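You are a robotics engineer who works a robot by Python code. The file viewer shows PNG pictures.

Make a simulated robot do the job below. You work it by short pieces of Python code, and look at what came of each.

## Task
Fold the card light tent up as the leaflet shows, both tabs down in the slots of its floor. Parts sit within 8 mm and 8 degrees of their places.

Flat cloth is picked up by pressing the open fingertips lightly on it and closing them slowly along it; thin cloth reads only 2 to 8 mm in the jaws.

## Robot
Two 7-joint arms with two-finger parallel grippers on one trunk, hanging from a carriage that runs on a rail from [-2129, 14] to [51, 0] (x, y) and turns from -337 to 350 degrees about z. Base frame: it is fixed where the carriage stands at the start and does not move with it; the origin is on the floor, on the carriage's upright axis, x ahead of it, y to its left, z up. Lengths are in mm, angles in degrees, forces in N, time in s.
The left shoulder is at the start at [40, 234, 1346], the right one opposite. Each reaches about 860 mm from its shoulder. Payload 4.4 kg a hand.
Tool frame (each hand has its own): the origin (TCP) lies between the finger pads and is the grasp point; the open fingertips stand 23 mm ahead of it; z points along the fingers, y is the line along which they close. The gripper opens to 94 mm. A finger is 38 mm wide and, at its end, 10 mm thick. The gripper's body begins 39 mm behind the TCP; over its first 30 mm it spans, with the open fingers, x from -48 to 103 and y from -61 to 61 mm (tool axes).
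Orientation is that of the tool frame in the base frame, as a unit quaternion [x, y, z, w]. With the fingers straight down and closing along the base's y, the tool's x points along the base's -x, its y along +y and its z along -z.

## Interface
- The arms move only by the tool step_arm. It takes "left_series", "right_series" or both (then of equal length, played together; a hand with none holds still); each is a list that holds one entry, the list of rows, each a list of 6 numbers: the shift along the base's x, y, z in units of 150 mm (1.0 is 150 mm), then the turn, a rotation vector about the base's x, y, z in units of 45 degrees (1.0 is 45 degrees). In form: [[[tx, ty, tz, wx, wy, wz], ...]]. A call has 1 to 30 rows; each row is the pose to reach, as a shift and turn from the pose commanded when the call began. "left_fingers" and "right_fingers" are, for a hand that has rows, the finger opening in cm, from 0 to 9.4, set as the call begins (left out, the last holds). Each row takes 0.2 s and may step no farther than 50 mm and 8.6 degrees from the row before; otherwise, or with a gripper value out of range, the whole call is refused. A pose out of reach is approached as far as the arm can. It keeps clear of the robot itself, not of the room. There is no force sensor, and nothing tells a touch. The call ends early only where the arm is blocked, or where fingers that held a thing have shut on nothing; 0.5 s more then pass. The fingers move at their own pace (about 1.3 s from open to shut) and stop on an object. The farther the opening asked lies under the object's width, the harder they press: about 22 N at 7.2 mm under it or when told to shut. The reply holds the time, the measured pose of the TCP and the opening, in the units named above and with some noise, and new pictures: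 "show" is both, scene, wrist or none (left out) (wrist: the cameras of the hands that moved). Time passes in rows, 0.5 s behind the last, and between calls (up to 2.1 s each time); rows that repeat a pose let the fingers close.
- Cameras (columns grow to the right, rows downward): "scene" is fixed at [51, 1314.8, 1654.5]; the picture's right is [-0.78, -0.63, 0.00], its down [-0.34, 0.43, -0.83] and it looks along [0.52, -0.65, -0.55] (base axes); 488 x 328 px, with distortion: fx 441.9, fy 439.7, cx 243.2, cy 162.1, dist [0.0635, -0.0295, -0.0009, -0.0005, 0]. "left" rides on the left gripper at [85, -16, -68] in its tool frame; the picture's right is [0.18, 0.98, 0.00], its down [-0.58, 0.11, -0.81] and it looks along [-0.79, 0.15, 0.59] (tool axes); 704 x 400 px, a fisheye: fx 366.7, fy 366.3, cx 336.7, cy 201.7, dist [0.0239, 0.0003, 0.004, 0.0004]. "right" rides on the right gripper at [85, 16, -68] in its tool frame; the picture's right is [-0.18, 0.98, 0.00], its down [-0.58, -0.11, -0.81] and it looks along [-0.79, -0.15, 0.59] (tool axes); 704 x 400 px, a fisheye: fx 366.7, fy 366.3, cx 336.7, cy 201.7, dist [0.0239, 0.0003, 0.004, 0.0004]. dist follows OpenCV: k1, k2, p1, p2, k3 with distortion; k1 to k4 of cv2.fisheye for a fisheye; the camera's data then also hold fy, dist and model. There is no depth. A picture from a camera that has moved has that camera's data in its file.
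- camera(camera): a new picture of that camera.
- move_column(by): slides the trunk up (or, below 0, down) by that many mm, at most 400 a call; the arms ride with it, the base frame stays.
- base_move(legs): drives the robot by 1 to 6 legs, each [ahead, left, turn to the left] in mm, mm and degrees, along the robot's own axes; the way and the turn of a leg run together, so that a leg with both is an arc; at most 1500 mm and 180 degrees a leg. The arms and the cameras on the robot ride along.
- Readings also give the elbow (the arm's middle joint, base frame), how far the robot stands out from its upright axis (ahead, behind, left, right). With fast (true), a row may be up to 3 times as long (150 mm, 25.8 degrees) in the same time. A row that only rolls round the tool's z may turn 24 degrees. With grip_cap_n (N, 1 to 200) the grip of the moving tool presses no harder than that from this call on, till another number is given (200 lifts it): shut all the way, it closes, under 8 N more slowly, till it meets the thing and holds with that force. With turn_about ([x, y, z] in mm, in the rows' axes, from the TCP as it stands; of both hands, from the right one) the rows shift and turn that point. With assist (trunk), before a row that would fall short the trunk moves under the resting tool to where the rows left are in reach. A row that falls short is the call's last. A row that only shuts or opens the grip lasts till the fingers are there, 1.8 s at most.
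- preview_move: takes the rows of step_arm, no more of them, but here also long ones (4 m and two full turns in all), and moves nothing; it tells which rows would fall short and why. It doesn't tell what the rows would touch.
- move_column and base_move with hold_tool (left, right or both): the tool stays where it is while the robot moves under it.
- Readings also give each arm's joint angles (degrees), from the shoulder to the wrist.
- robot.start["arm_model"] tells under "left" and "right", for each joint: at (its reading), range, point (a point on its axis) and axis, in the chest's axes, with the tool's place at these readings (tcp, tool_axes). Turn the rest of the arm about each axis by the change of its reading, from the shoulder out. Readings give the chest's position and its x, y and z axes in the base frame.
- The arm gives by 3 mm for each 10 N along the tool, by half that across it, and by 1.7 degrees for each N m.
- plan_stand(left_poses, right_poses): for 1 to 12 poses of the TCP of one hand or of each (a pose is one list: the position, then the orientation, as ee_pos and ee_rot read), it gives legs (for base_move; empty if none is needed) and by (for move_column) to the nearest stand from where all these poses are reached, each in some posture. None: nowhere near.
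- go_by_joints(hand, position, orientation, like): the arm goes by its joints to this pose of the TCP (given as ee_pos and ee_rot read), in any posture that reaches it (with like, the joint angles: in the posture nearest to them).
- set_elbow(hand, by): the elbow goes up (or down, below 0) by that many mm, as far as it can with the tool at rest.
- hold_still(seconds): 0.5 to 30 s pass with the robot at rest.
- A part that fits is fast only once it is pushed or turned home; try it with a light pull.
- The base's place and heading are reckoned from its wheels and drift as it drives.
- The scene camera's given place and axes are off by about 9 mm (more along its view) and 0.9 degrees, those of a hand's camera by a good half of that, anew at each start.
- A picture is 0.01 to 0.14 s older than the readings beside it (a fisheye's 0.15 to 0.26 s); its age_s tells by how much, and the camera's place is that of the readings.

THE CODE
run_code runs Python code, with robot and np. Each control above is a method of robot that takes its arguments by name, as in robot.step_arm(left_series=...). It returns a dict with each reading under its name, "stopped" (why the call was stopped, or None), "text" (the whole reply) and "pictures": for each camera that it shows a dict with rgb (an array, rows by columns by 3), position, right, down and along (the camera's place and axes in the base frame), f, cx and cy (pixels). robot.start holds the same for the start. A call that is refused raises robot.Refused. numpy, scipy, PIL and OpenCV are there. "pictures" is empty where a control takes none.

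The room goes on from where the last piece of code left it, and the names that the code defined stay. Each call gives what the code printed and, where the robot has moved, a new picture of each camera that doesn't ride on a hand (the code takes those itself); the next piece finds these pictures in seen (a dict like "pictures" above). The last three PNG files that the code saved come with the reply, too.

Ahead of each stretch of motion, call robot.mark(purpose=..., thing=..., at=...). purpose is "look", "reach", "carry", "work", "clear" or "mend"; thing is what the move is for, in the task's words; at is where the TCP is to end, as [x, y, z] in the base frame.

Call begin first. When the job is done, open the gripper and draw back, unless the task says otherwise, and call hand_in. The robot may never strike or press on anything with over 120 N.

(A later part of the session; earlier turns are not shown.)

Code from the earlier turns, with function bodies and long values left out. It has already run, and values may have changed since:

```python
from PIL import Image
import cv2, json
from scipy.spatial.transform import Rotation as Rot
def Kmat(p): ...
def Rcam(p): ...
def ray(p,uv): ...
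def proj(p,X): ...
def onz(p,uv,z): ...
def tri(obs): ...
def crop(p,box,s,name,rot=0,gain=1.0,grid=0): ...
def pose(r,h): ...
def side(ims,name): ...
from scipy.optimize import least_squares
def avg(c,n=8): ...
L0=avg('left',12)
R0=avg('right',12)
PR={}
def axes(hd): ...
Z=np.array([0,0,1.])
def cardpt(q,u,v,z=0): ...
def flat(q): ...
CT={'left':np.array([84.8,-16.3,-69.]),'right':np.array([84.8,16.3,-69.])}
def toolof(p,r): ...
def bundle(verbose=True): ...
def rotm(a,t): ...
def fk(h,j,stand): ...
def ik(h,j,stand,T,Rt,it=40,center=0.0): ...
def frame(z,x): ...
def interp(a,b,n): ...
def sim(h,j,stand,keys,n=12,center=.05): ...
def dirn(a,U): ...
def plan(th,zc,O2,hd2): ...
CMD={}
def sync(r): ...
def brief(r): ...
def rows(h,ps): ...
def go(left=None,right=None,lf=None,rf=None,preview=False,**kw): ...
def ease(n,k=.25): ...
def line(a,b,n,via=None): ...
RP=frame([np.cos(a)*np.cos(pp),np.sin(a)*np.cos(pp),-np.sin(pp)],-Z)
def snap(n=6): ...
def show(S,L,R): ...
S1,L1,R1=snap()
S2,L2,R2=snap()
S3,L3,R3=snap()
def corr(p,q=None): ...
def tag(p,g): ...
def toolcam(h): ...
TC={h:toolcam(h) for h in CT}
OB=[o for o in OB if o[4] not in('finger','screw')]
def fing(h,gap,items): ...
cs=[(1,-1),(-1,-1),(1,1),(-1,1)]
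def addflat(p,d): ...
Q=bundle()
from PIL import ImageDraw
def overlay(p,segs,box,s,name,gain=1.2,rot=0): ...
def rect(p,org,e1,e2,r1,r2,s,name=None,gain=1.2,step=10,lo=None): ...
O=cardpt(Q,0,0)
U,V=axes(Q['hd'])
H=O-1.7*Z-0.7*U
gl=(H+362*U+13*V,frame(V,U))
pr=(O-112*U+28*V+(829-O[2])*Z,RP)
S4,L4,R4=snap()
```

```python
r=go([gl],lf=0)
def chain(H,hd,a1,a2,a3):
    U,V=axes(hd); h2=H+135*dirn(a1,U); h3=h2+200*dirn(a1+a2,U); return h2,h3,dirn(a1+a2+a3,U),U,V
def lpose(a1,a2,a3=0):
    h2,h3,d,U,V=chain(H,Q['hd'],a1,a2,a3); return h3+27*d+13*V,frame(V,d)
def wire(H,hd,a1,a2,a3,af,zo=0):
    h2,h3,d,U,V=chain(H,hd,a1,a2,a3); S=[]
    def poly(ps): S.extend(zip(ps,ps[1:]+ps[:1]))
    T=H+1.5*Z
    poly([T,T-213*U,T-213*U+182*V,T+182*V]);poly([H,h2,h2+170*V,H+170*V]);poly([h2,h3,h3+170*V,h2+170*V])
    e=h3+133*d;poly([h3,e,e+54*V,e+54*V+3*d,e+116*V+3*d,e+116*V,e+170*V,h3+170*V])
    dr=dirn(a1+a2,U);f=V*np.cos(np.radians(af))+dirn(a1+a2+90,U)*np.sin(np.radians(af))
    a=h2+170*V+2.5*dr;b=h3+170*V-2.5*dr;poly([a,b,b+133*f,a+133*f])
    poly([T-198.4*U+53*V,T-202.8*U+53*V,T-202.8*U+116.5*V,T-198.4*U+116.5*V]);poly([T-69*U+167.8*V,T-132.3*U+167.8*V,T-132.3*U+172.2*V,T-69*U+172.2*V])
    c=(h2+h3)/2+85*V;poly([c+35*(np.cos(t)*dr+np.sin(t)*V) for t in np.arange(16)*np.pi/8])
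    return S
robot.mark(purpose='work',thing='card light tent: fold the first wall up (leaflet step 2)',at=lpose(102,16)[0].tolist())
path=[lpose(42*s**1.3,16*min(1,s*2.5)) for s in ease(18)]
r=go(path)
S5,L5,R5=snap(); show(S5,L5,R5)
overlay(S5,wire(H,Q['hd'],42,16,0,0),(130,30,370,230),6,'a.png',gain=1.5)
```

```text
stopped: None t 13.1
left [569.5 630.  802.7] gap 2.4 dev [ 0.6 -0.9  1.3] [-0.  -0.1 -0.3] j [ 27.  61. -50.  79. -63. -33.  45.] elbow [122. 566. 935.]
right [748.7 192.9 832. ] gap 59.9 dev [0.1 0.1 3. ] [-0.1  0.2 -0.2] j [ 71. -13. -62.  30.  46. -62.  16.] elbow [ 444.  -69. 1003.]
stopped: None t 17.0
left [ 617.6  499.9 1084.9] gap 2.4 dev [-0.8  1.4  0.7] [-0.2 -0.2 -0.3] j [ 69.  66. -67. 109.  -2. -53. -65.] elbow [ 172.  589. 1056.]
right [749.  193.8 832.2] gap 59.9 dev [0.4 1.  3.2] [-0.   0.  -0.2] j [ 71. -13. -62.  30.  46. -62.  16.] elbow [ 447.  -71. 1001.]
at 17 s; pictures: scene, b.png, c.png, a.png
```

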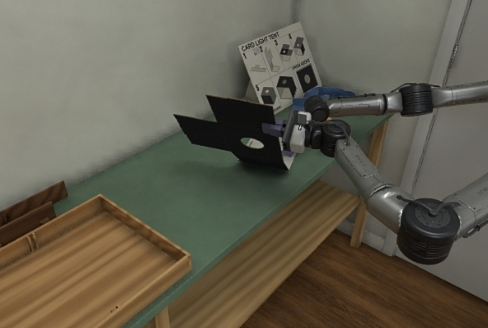

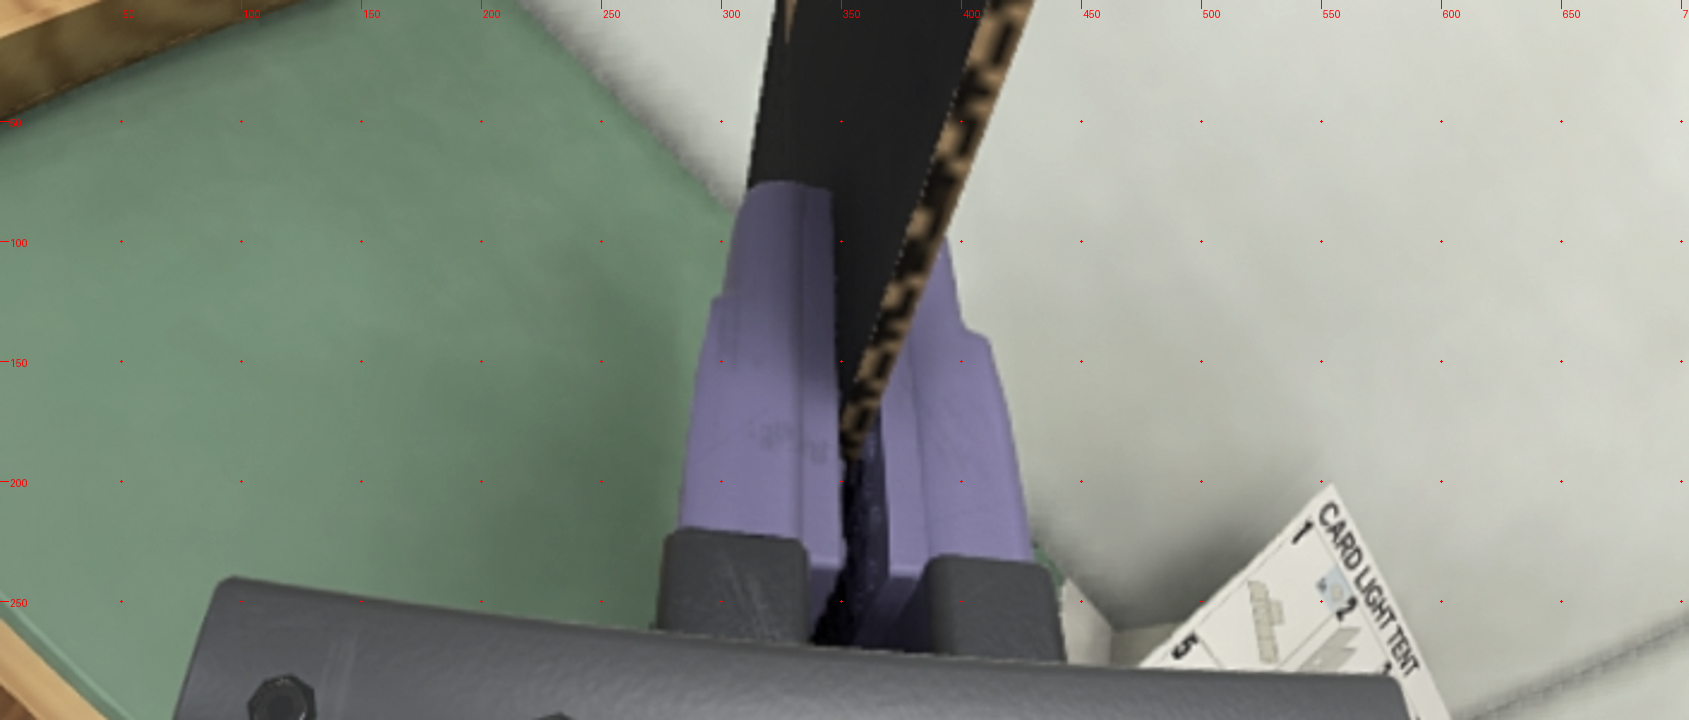

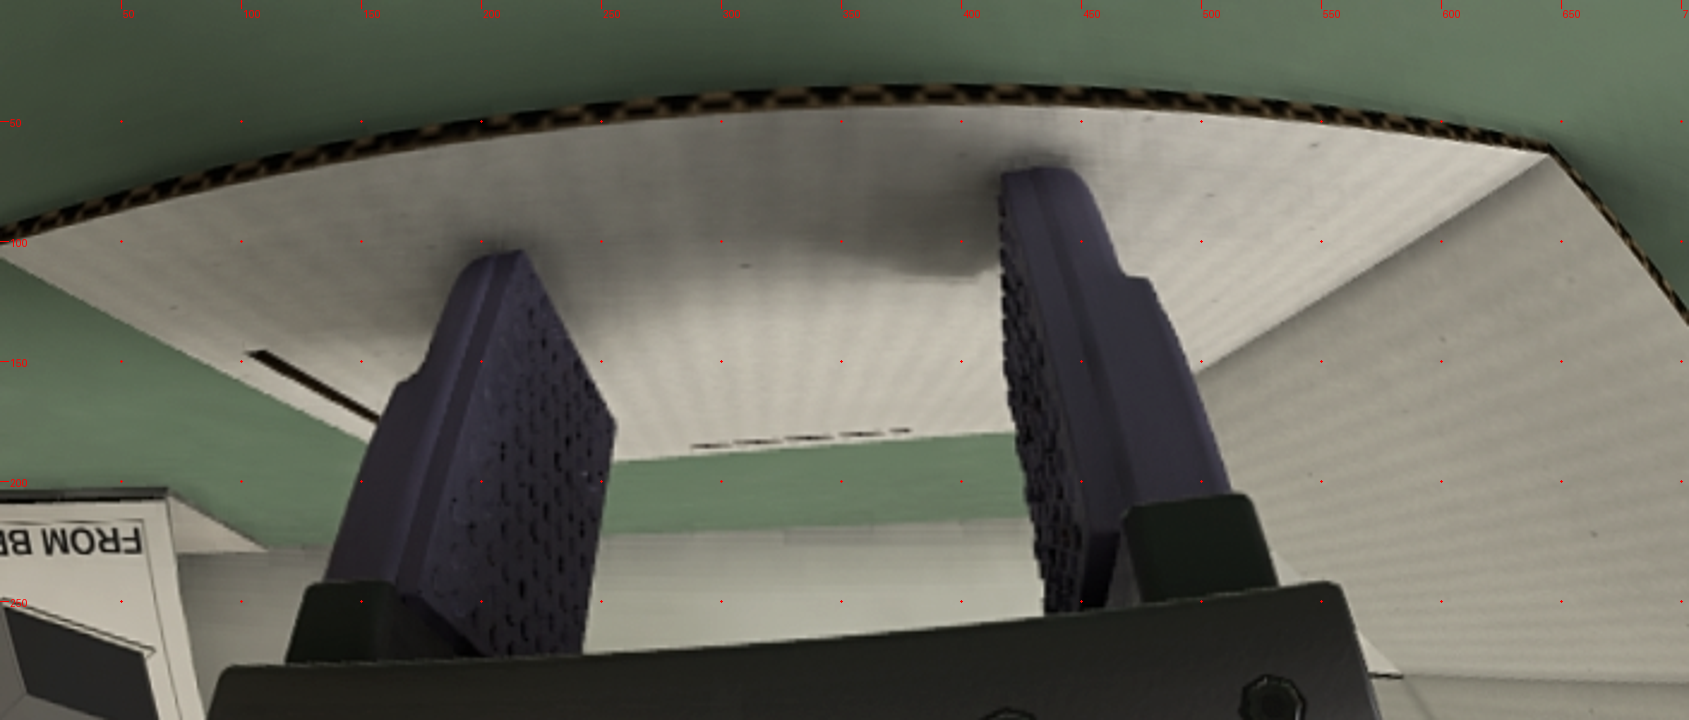

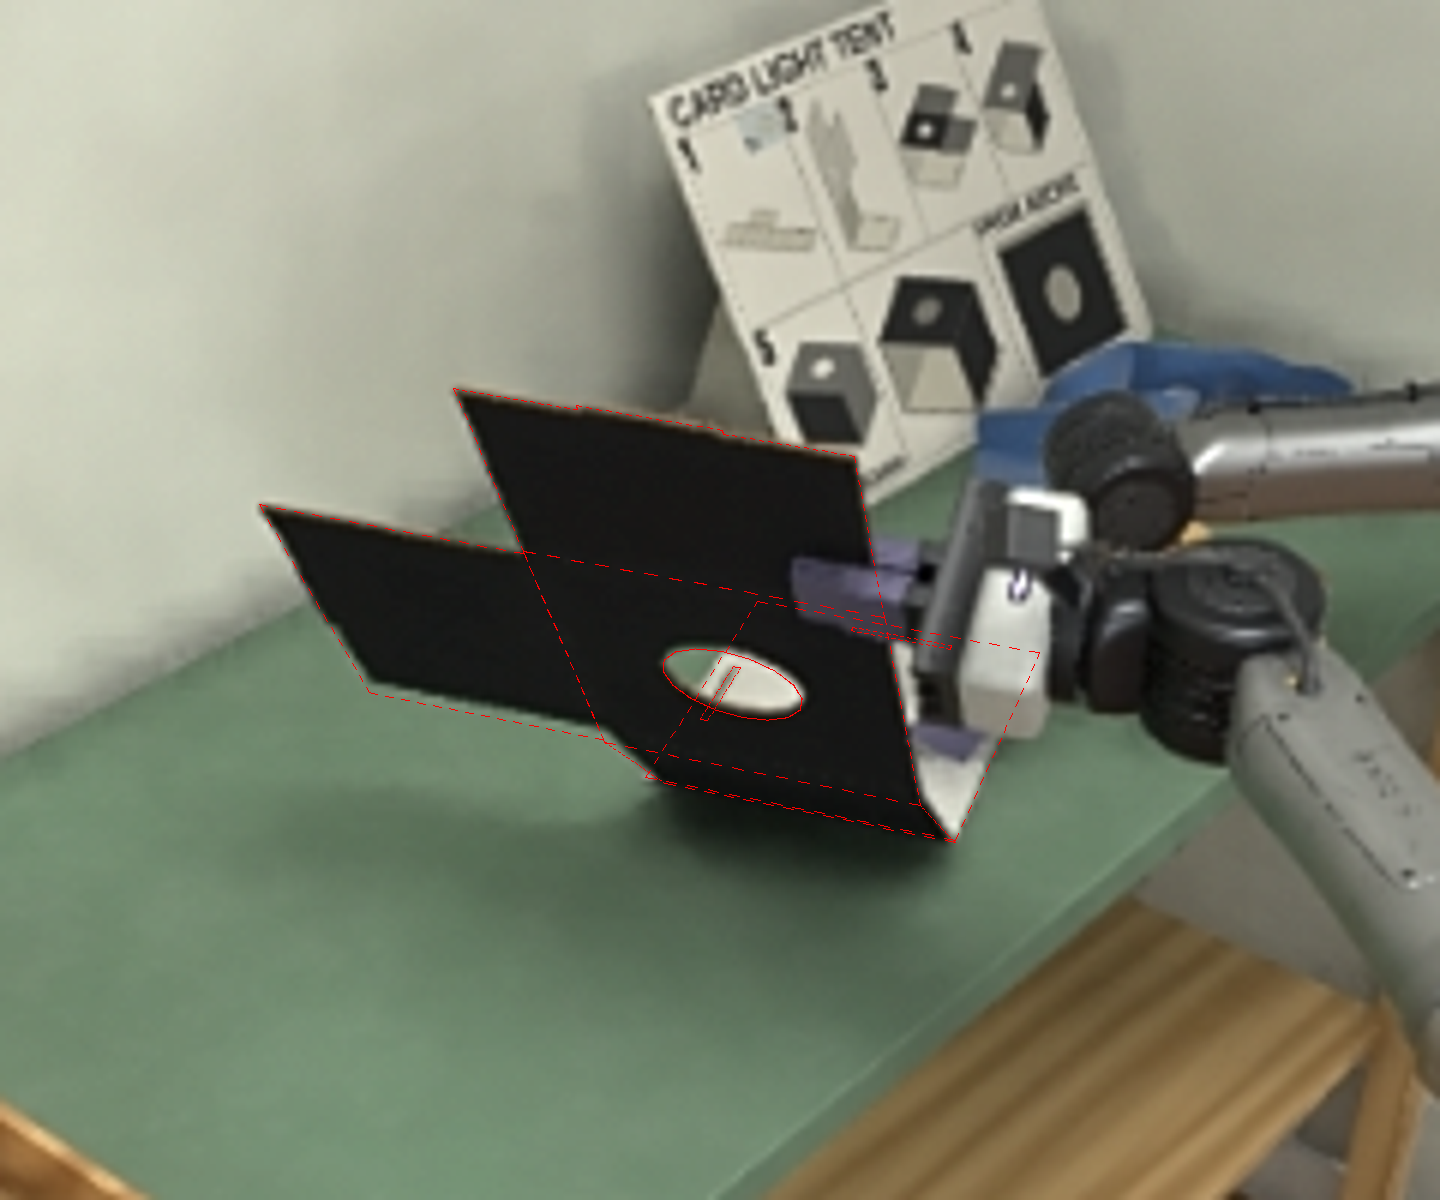

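```python
path=[lpose(42+60*s,16) for s in ease(18)]
go(path,preview=True)
r=go(path)
S6,L6,R6=snap(); show(S6,L6,R6)
overlay(S6,wire(H,Q['hd'],102,16,0,0),(170,0,410,200),6,'a.png',gain=1.5)
overlay(R6,wire(H,Q['hd'],102,16,0,0),(0,0,704,400),2.2,'c.png')
```

```text
every row is in reach
stopped: None t 21.6
left [ 742.1  165.7 1135. ] gap 2.4 dev [-0.6  0.   1.1] [ 0.  -0.4 -0.1] j [  92.   19.  -89.   88.    2.  -81. -120.] elbow [ 403.  378. 1122.]
right [749.1 193.4 832.3] gap 59.9 dev [0.5 0.6 3.3] [-0.1  0.1 -0.3] j [ 71. -13. -64.  30.  47. -62.  17.] elbow [ 447.  -72. 1001.]
at 22 s; pictures: scene, b.png, a.png, c.png
```

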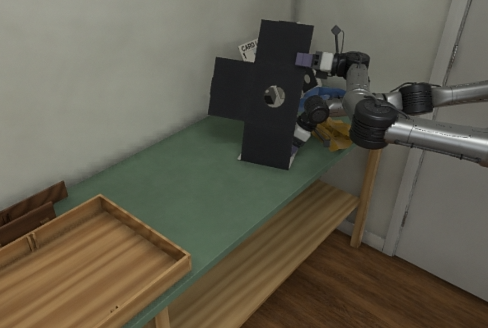

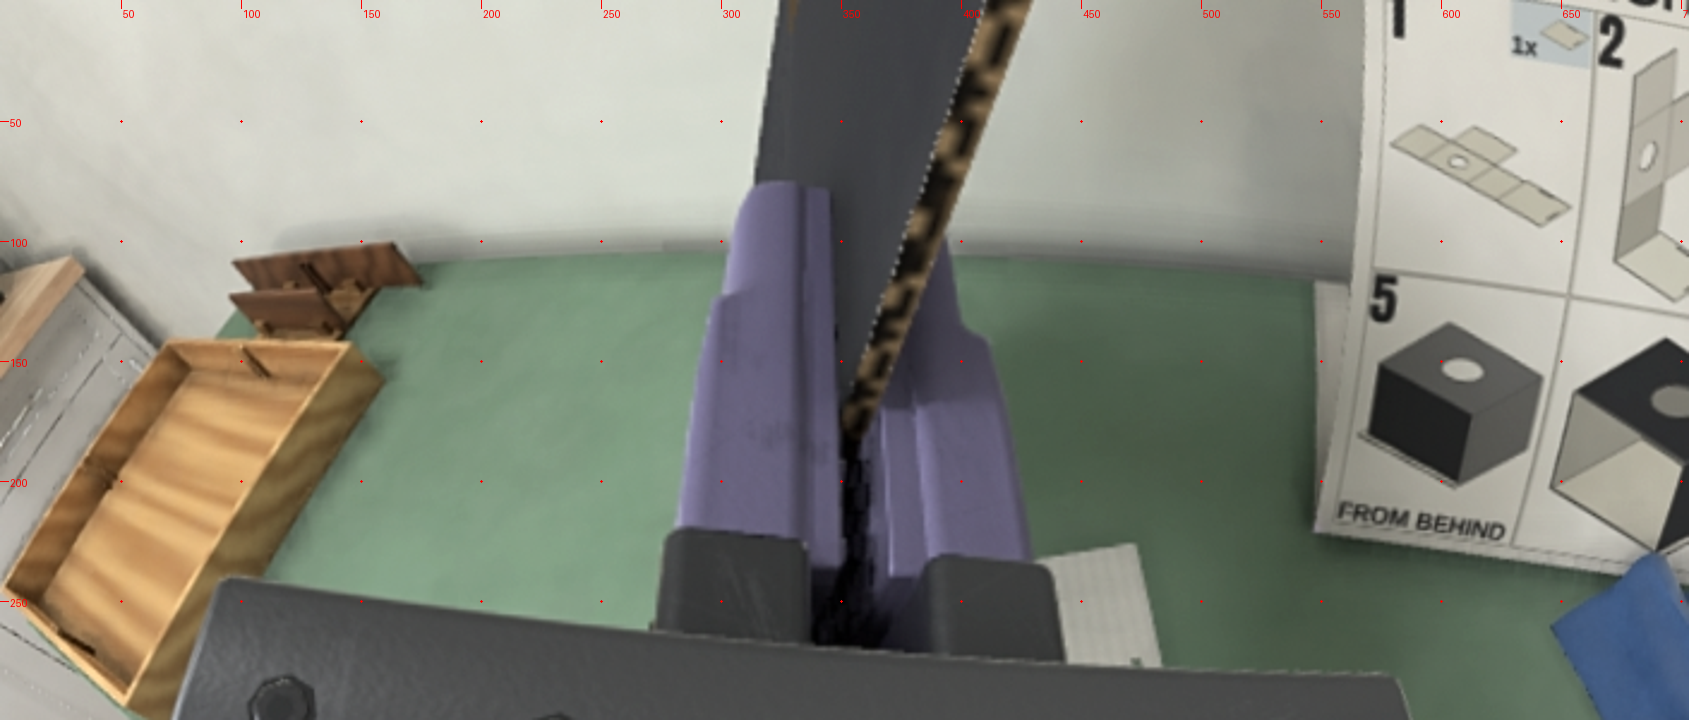

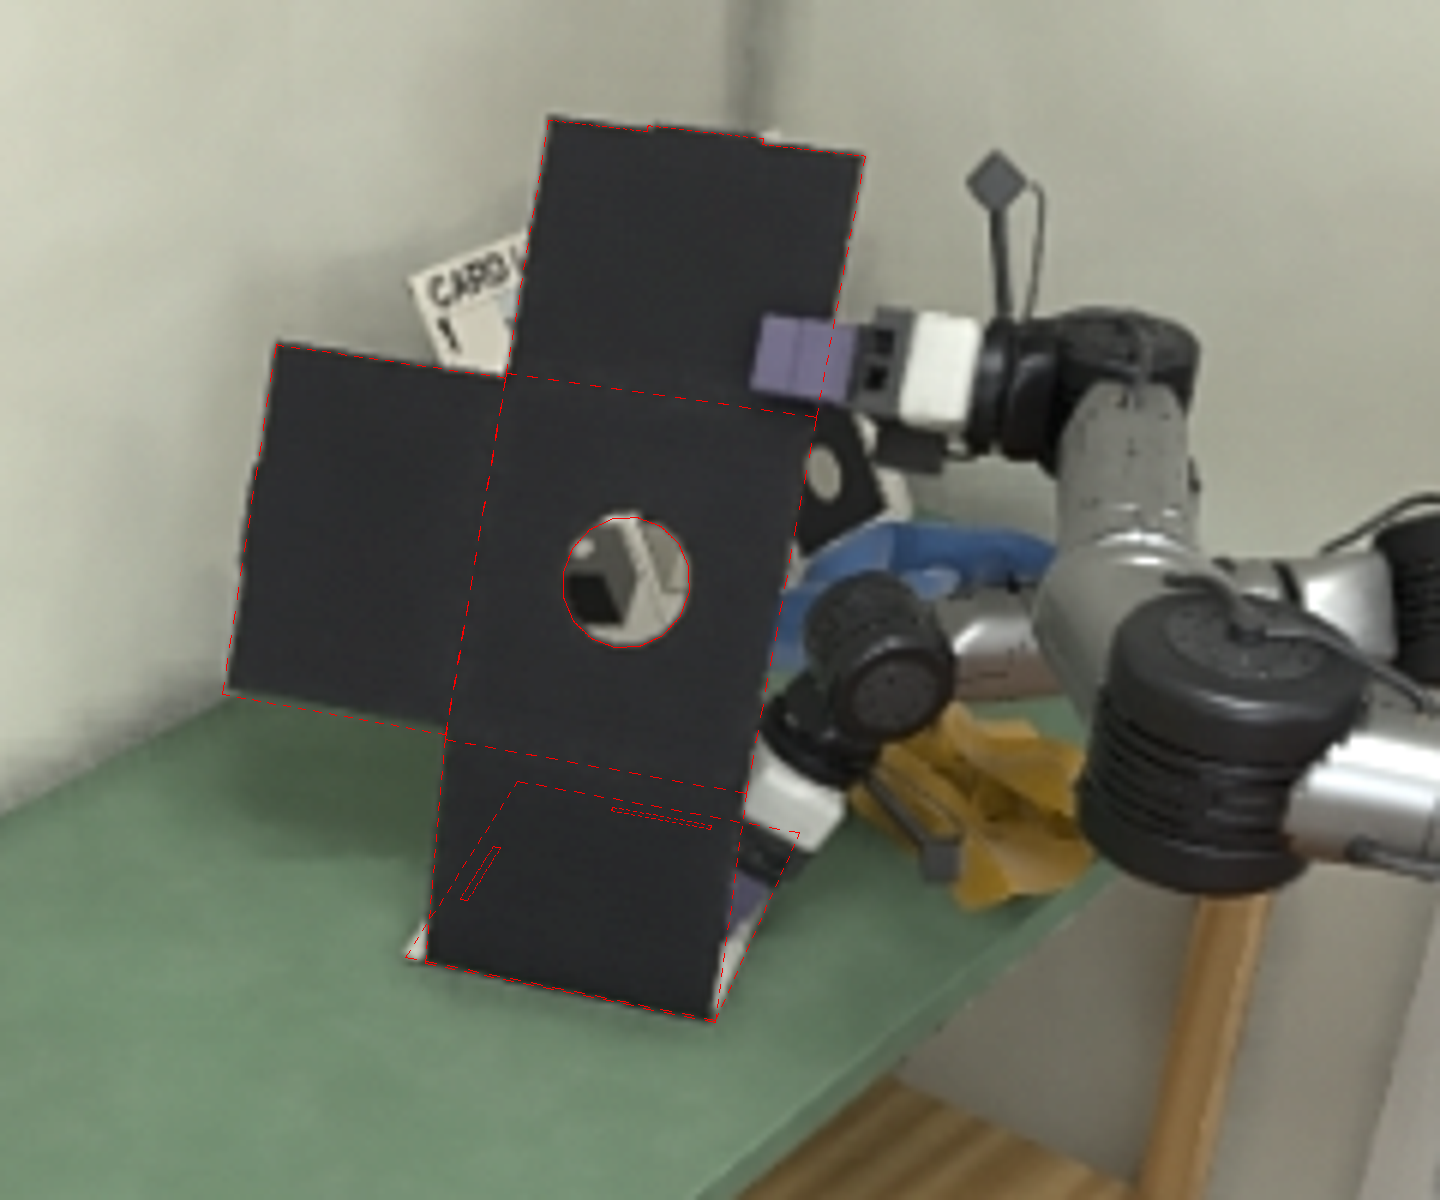

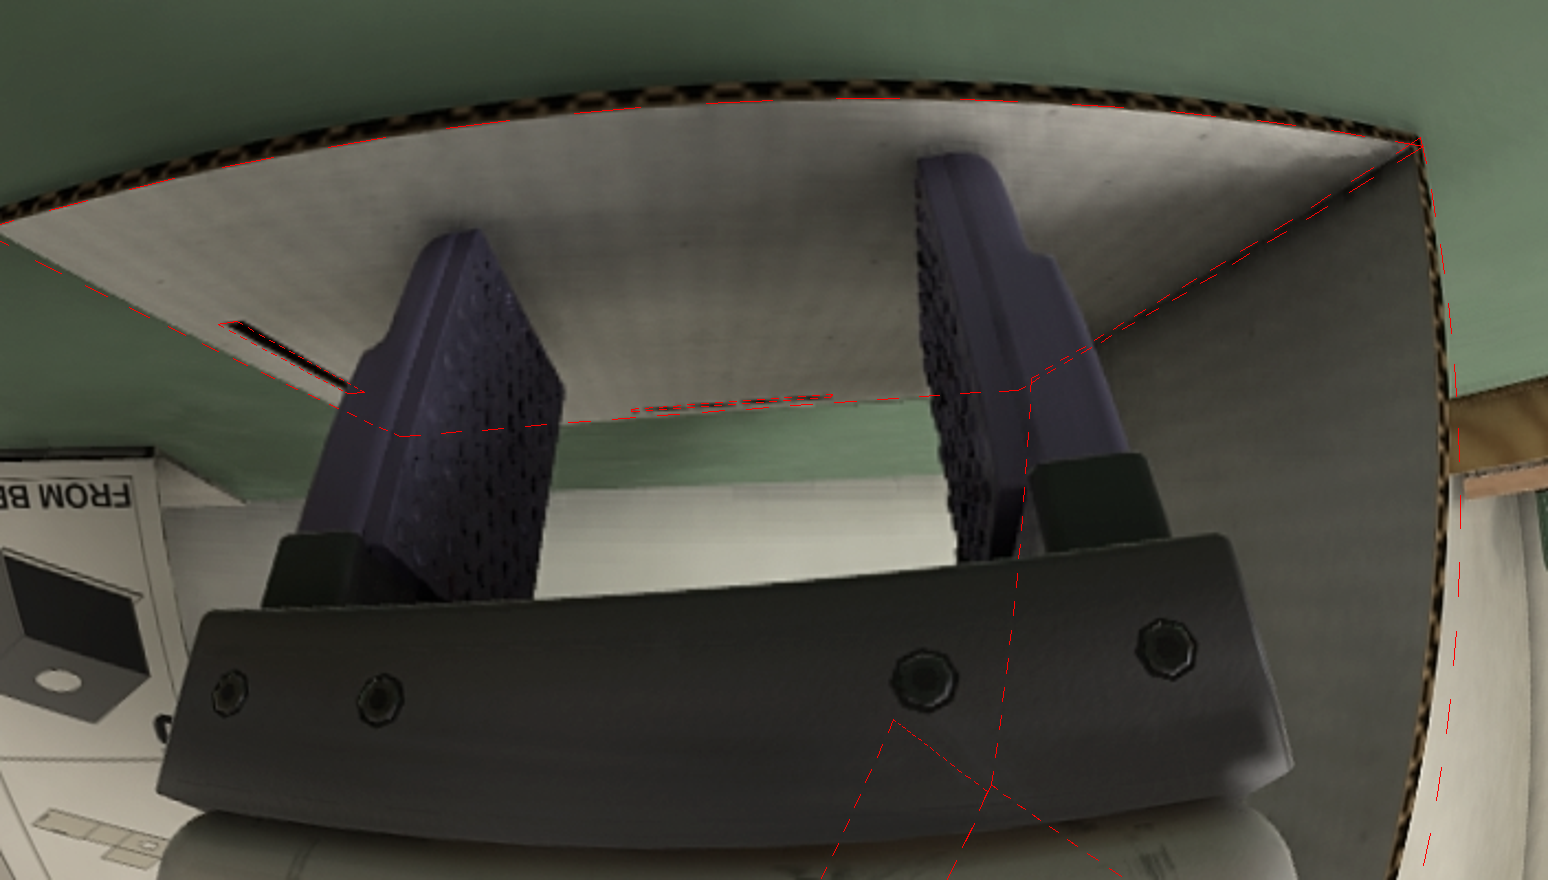

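```python
tg=(H+250*dirn(95,U)+10*V,frame(V,dirn(95,U)))
robot.mark(purpose='reach',thing='card light tent: first wall',at=(H+85*Z+13*V).tolist())
r=go([CMD['left']]*2+line(CMD['left'],tg,14,via=[H+330*dirn(100,U)+10*V]),lf=9.0)
S7,L7,R7=snap(); show(S7,L7,R7)
overlay(S7,wire(H,Q['hd'],90,0,0,0),(170,0,410,200),6,'a.png',gain=1.5)
overlay(R7,wire(H,Q['hd'],90,0,0,0),(0,0,704,400),2.2,'c.png')
```

```text
stopped: None t 26.7
left [ 700.4  270.7 1051.3] gap 90.1 dev [-0.   0.3  0.8] [ 0.2 -0.1 -0.2] j [ 79.  35. -84. 101.  -9. -77. -97.] elbow [ 344.  468. 1046.]
right [749.1 193.5 832.2] gap 59.9 dev [0.5 0.7 3.2] [-0.1  0.1 -0.2] j [ 71. -13. -64.  30.  47. -61.  17.] elbow [ 447.  -72. 1001.]
at 27 s; pictures: scene, b.png, a.png, c.png
```

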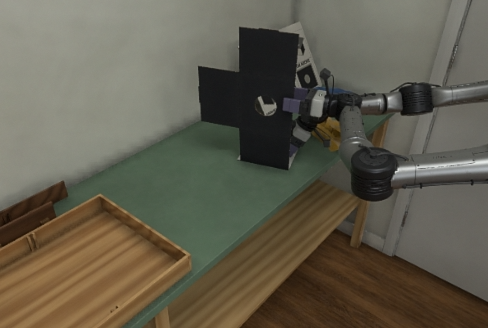

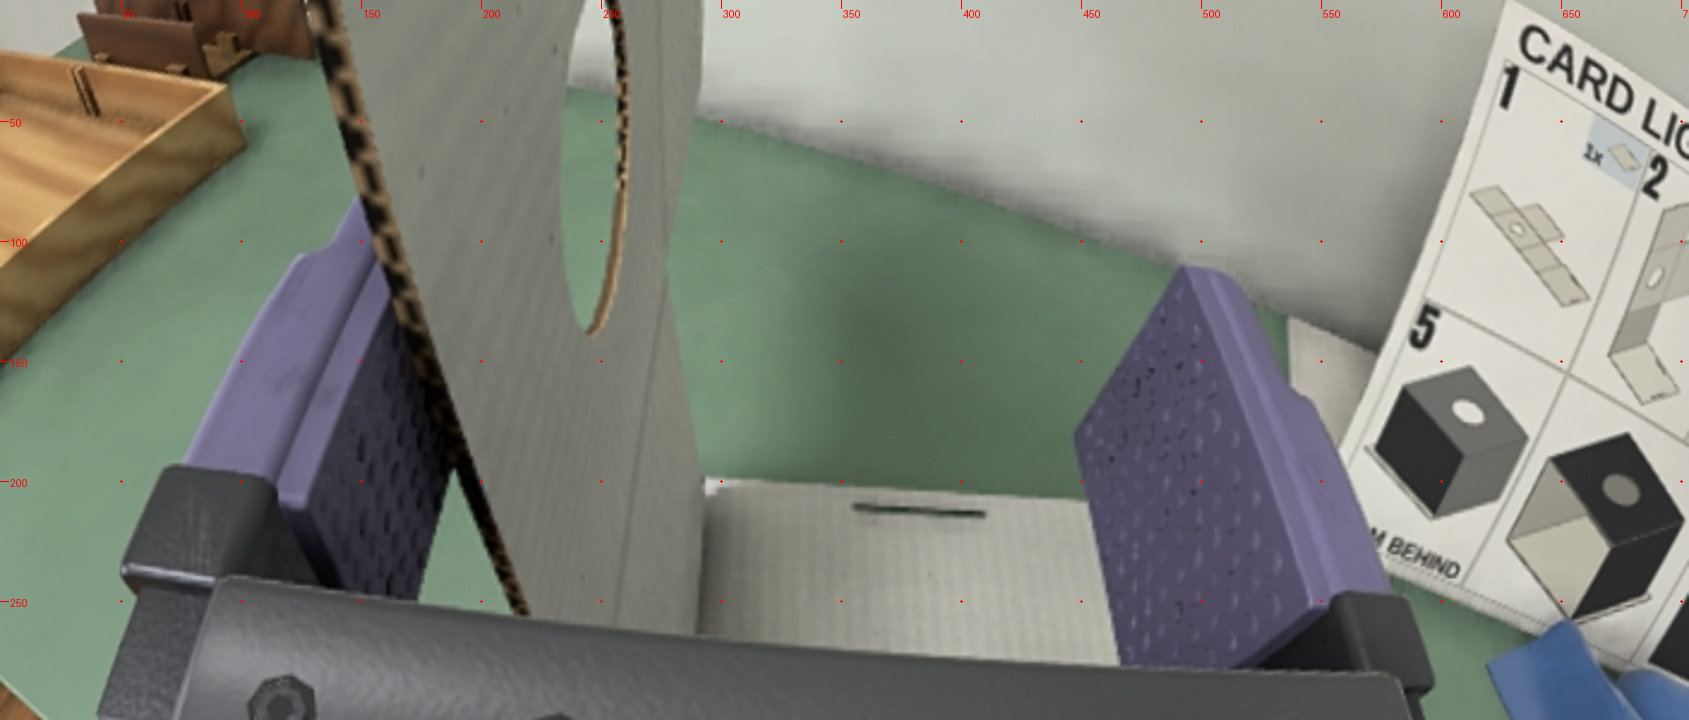

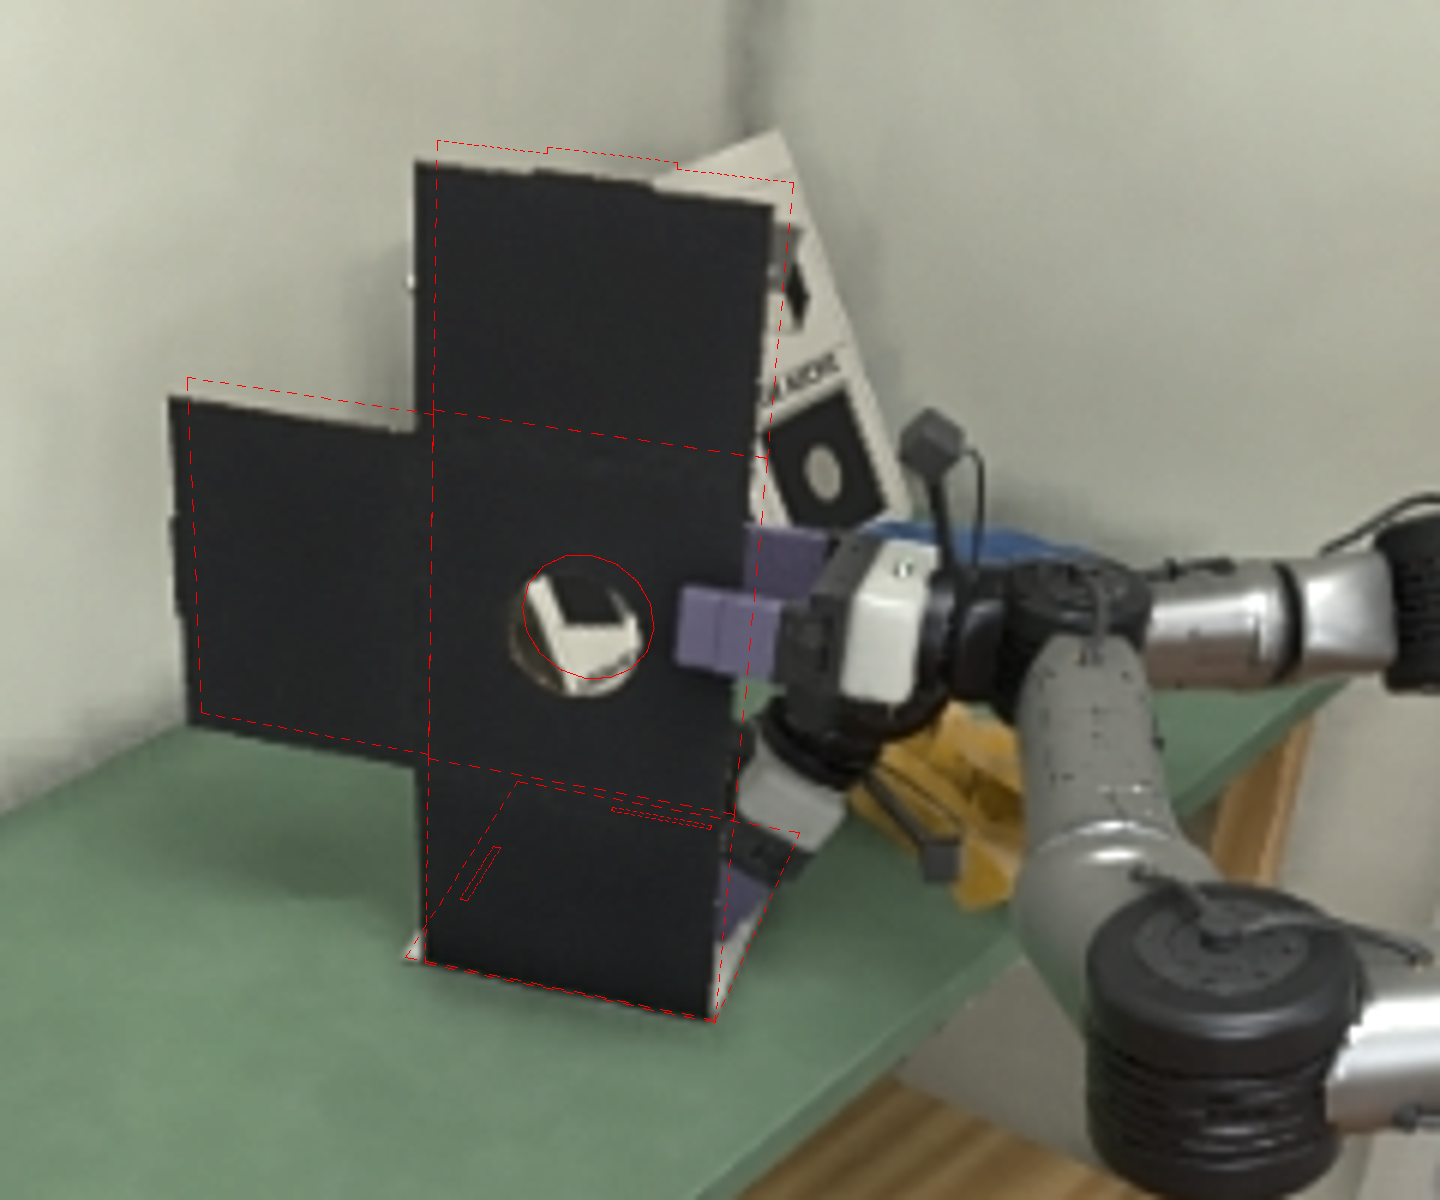

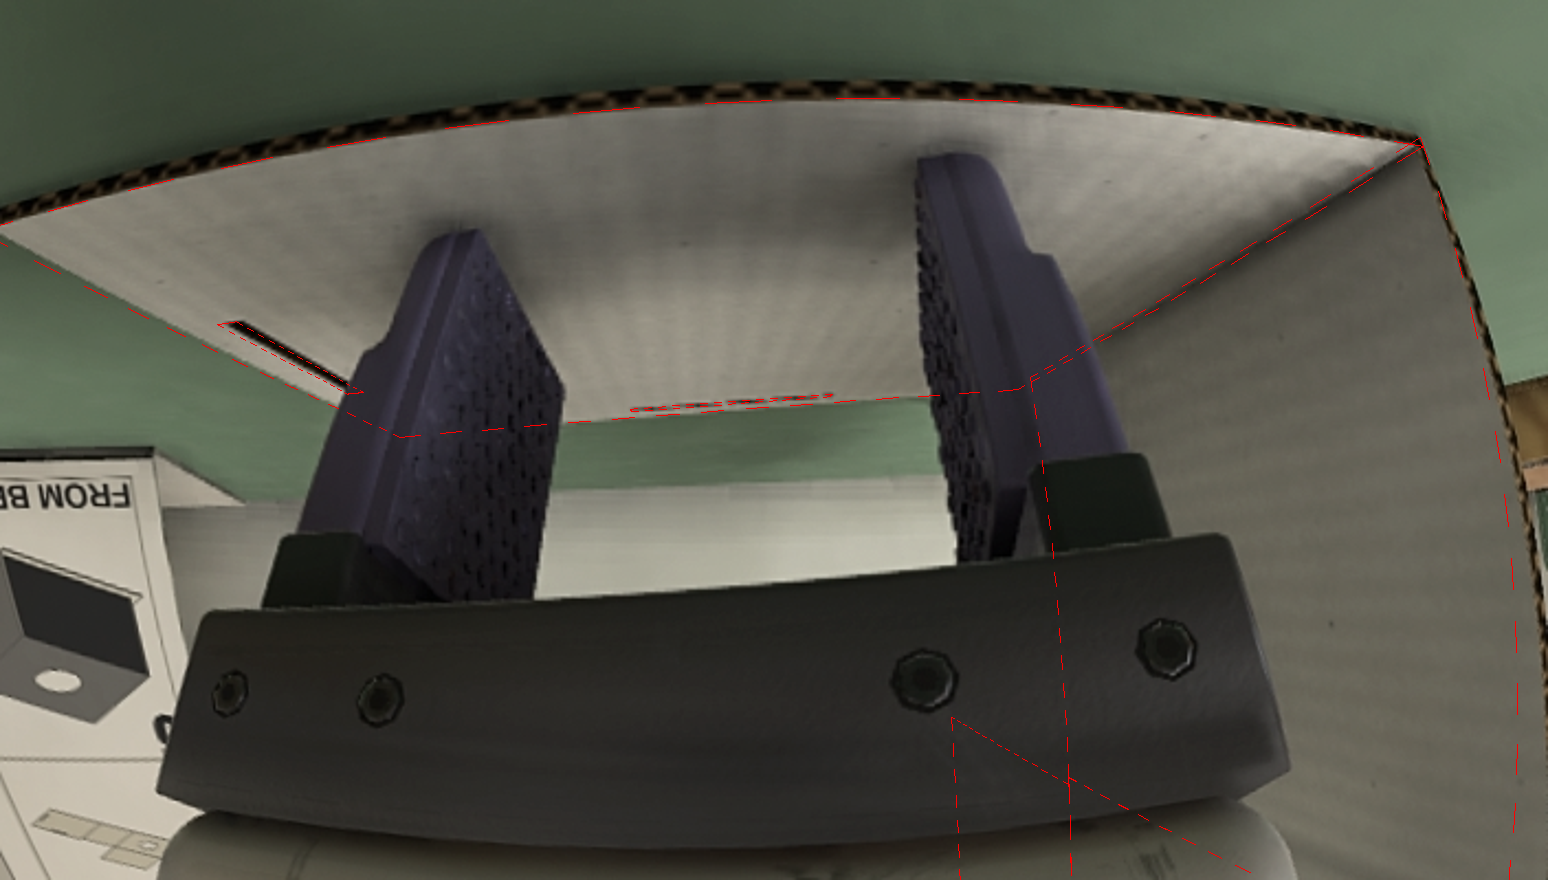

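```python
def pts(m):
    Hh=np.array([m['x'],m['y'],m['z']]);a1,a2,a3,af=m['a1'],m['a2'],m['a3'],m['af']
    h2,h3,d,U,V=chain(Hh,m['hd'],a1,a2,a3);e=h3+133*d
    dr=dirn(a1+a2,U);f=V*np.cos(np.radians(af))+dirn(a1+a2+90,U)*np.sin(np.radians(af));a=h2+170*V+2.5*dr;b=h3+170*V-2.5*dr;T=Hh+1.5*Z
    F=-dirn(m.get('a0',0),U)
    return dict(h1f=Hh,h1b=Hh+170*V,h2f=h2,h2b=h2+170*V,h3f=h3,h3b=h3+170*V,ef=e,eb=e+170*V,fa0=a,fb0=b,fa=a+133*f,fb=b+133*f,ff=T+213*F,fbk=T+213*F+182*V,fb1=T+182*V,sB1=T+69*F+170*V,sB2=T+132.3*F+170*V,sE1=T+200.6*F+53*V,sE2=T+200.6*F+116.5*V,hole=(h2+h3)/2+85*V,tE1=e+3*d+54*V,tE2=e+3*d+116*V,tB1=(a+b)/2+136*f-31*dr,tB2=(a+b)/2+136*f+31*dr)
def px(box,s,x,y): return (box[0]+x/s-.5,box[1]+y/s-.5)
def fit(m,free,ob):
    m=dict(m); pcs={id(o[0]):corr(o[0]) for o in ob}
    def f(x):
        m.update(zip(free,x));P_=pts(m);r=[]
        for p,k,uv in ob:
            pc=pcs[id(p)]
            if isinstance(k,tuple):
                n=np.cross(P_[k[0]]-pc['position'],P_[k[1]]-pc['position']);r+=[ray(pc,uv)[0]@n/np.linalg.norm(n)*pc['f'],0]
            else: r+=list(proj(pc,P_[k])[0]-uv)
        return np.array(r)
    s=least_squares(f,[m[k] for k in free]);m.update(zip(free,s.x));sd=np.sqrt(np.diag(np.linalg.pinv(s.jac.T@s.jac)))*.5
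    print(', '.join(f'{k}={m[k]:.1f}±{e:.1f}' for k,e in zip(free,sd)),'| res',np.round(s.fun,1).tolist());return m
M=dict(x=H[0],y=H[1],z=H[2],hd=Q['hd'],a1=85,a2=0,a3=0,af=0)
b=(170,0)
ob=[(S7,k,px(b,6,*xy)) for k,xy in dict(eb=(414,159),ef=(775,205),fb=(168,395),fa=(187,724),fb0=(414,433),fa0=(415,769)).items()]
ob+=[(R7,('h1f','h2f'),px((0,0),2.2,*xy)) for xy in((1500,385),(1525,500),(1541,610))]
ob+=[(L7,('h2f','h3f'),px((0,0),2.4,*xy)) for xy in((324,5),(400,280),(523,610))]
M7=fit(M,['a1','a2','a3','af'],ob)
ob=[(S6,k,px(b,6,*xy)) for k,xy in dict(eb=(547,114),ef=(864,155),fb=(277,340),fa=(228,687),fb0=(505,373),fa0=(446,729)).items()]
ob+=[(R6,('h1f','h2f'),px((0,0),2.2,*xy)) for xy in((1444,400),(1436,620),(1398,875))]
M6=fit(M,['a1','a2','a3','af'],ob)
tg=(H+97*dirn(80,U)+13*V,frame(V,dirn(80,U)))
go(line(CMD['left'],tg,10),preview=True);
```

```text
a1=84.2±0.1, a2=4.3±0.2, a3=-3.3±0.9, af=-1.4±0.8 | res [0.3, 0.5, 0.5, 0.2, 0.3, -0.1, 0.4, 0.7, 1.2, -0.5, 0.9, -0.3, 0.5, 0.0, 0.1, 0.0, -0.1, 0.0, 0.3, 0.0, -0.3, 0.0, 0.1, 0.0]
a1=105.3±0.1, a2=9.5±1.3, a3=3.2±3.3, af=0.9±1.6 | res [0.2, 0.3, 0.2, -0.5, -0.2, 0.2, 0.2, 0.7, -0.1, 0.2, 0.7, 0.4, 1.3, 0.0, 1.2, 0.0, -1.4, 0.0]
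every row is in reach
at 27 s; pictures: scene
```

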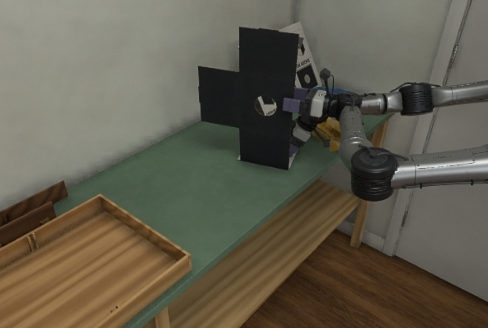

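```python
tg=(H+97*dirn(81,U)+13*V,frame(V,dirn(81,U)))
r=go(line(CMD['left'],tg,10),lf=7)
S8,L8,R8=snap(); show(S8,L8,R8)
def wm(m): return wire(np.array([m['x'],m['y'],m['z']]),m['hd'],m['a1'],m['a2'],m['a3'],m['af'])
overlay(S8,wm(M7),(150,0,390,200),6,'a.png',gain=1.5)
overlay(L8,wm(M7),(0,0,704,300),2.4,'b.png')
overlay(R8,wm(M7),(0,0,704,400),2.2,'c.png')
```

```text
stopped: None t 29.1
left [689.6 305.6 898.1] gap 70.5 dev [-0.7 -0.4  0.9] [ 0.2  0.  -0.1] j [ 63.  37. -85.  94. -26. -70. -71.] elbow [310. 474. 964.]
right [749.1 193.5 832.2] gap 59.9 dev [0.5 0.7 3.2] [-0.1  0.1 -0.2] j [ 71. -13. -64.  30.  47. -61.  16.] elbow [ 448.  -72. 1003.]
at 29 s; pictures: scene, a.png, b.png, c.png
```

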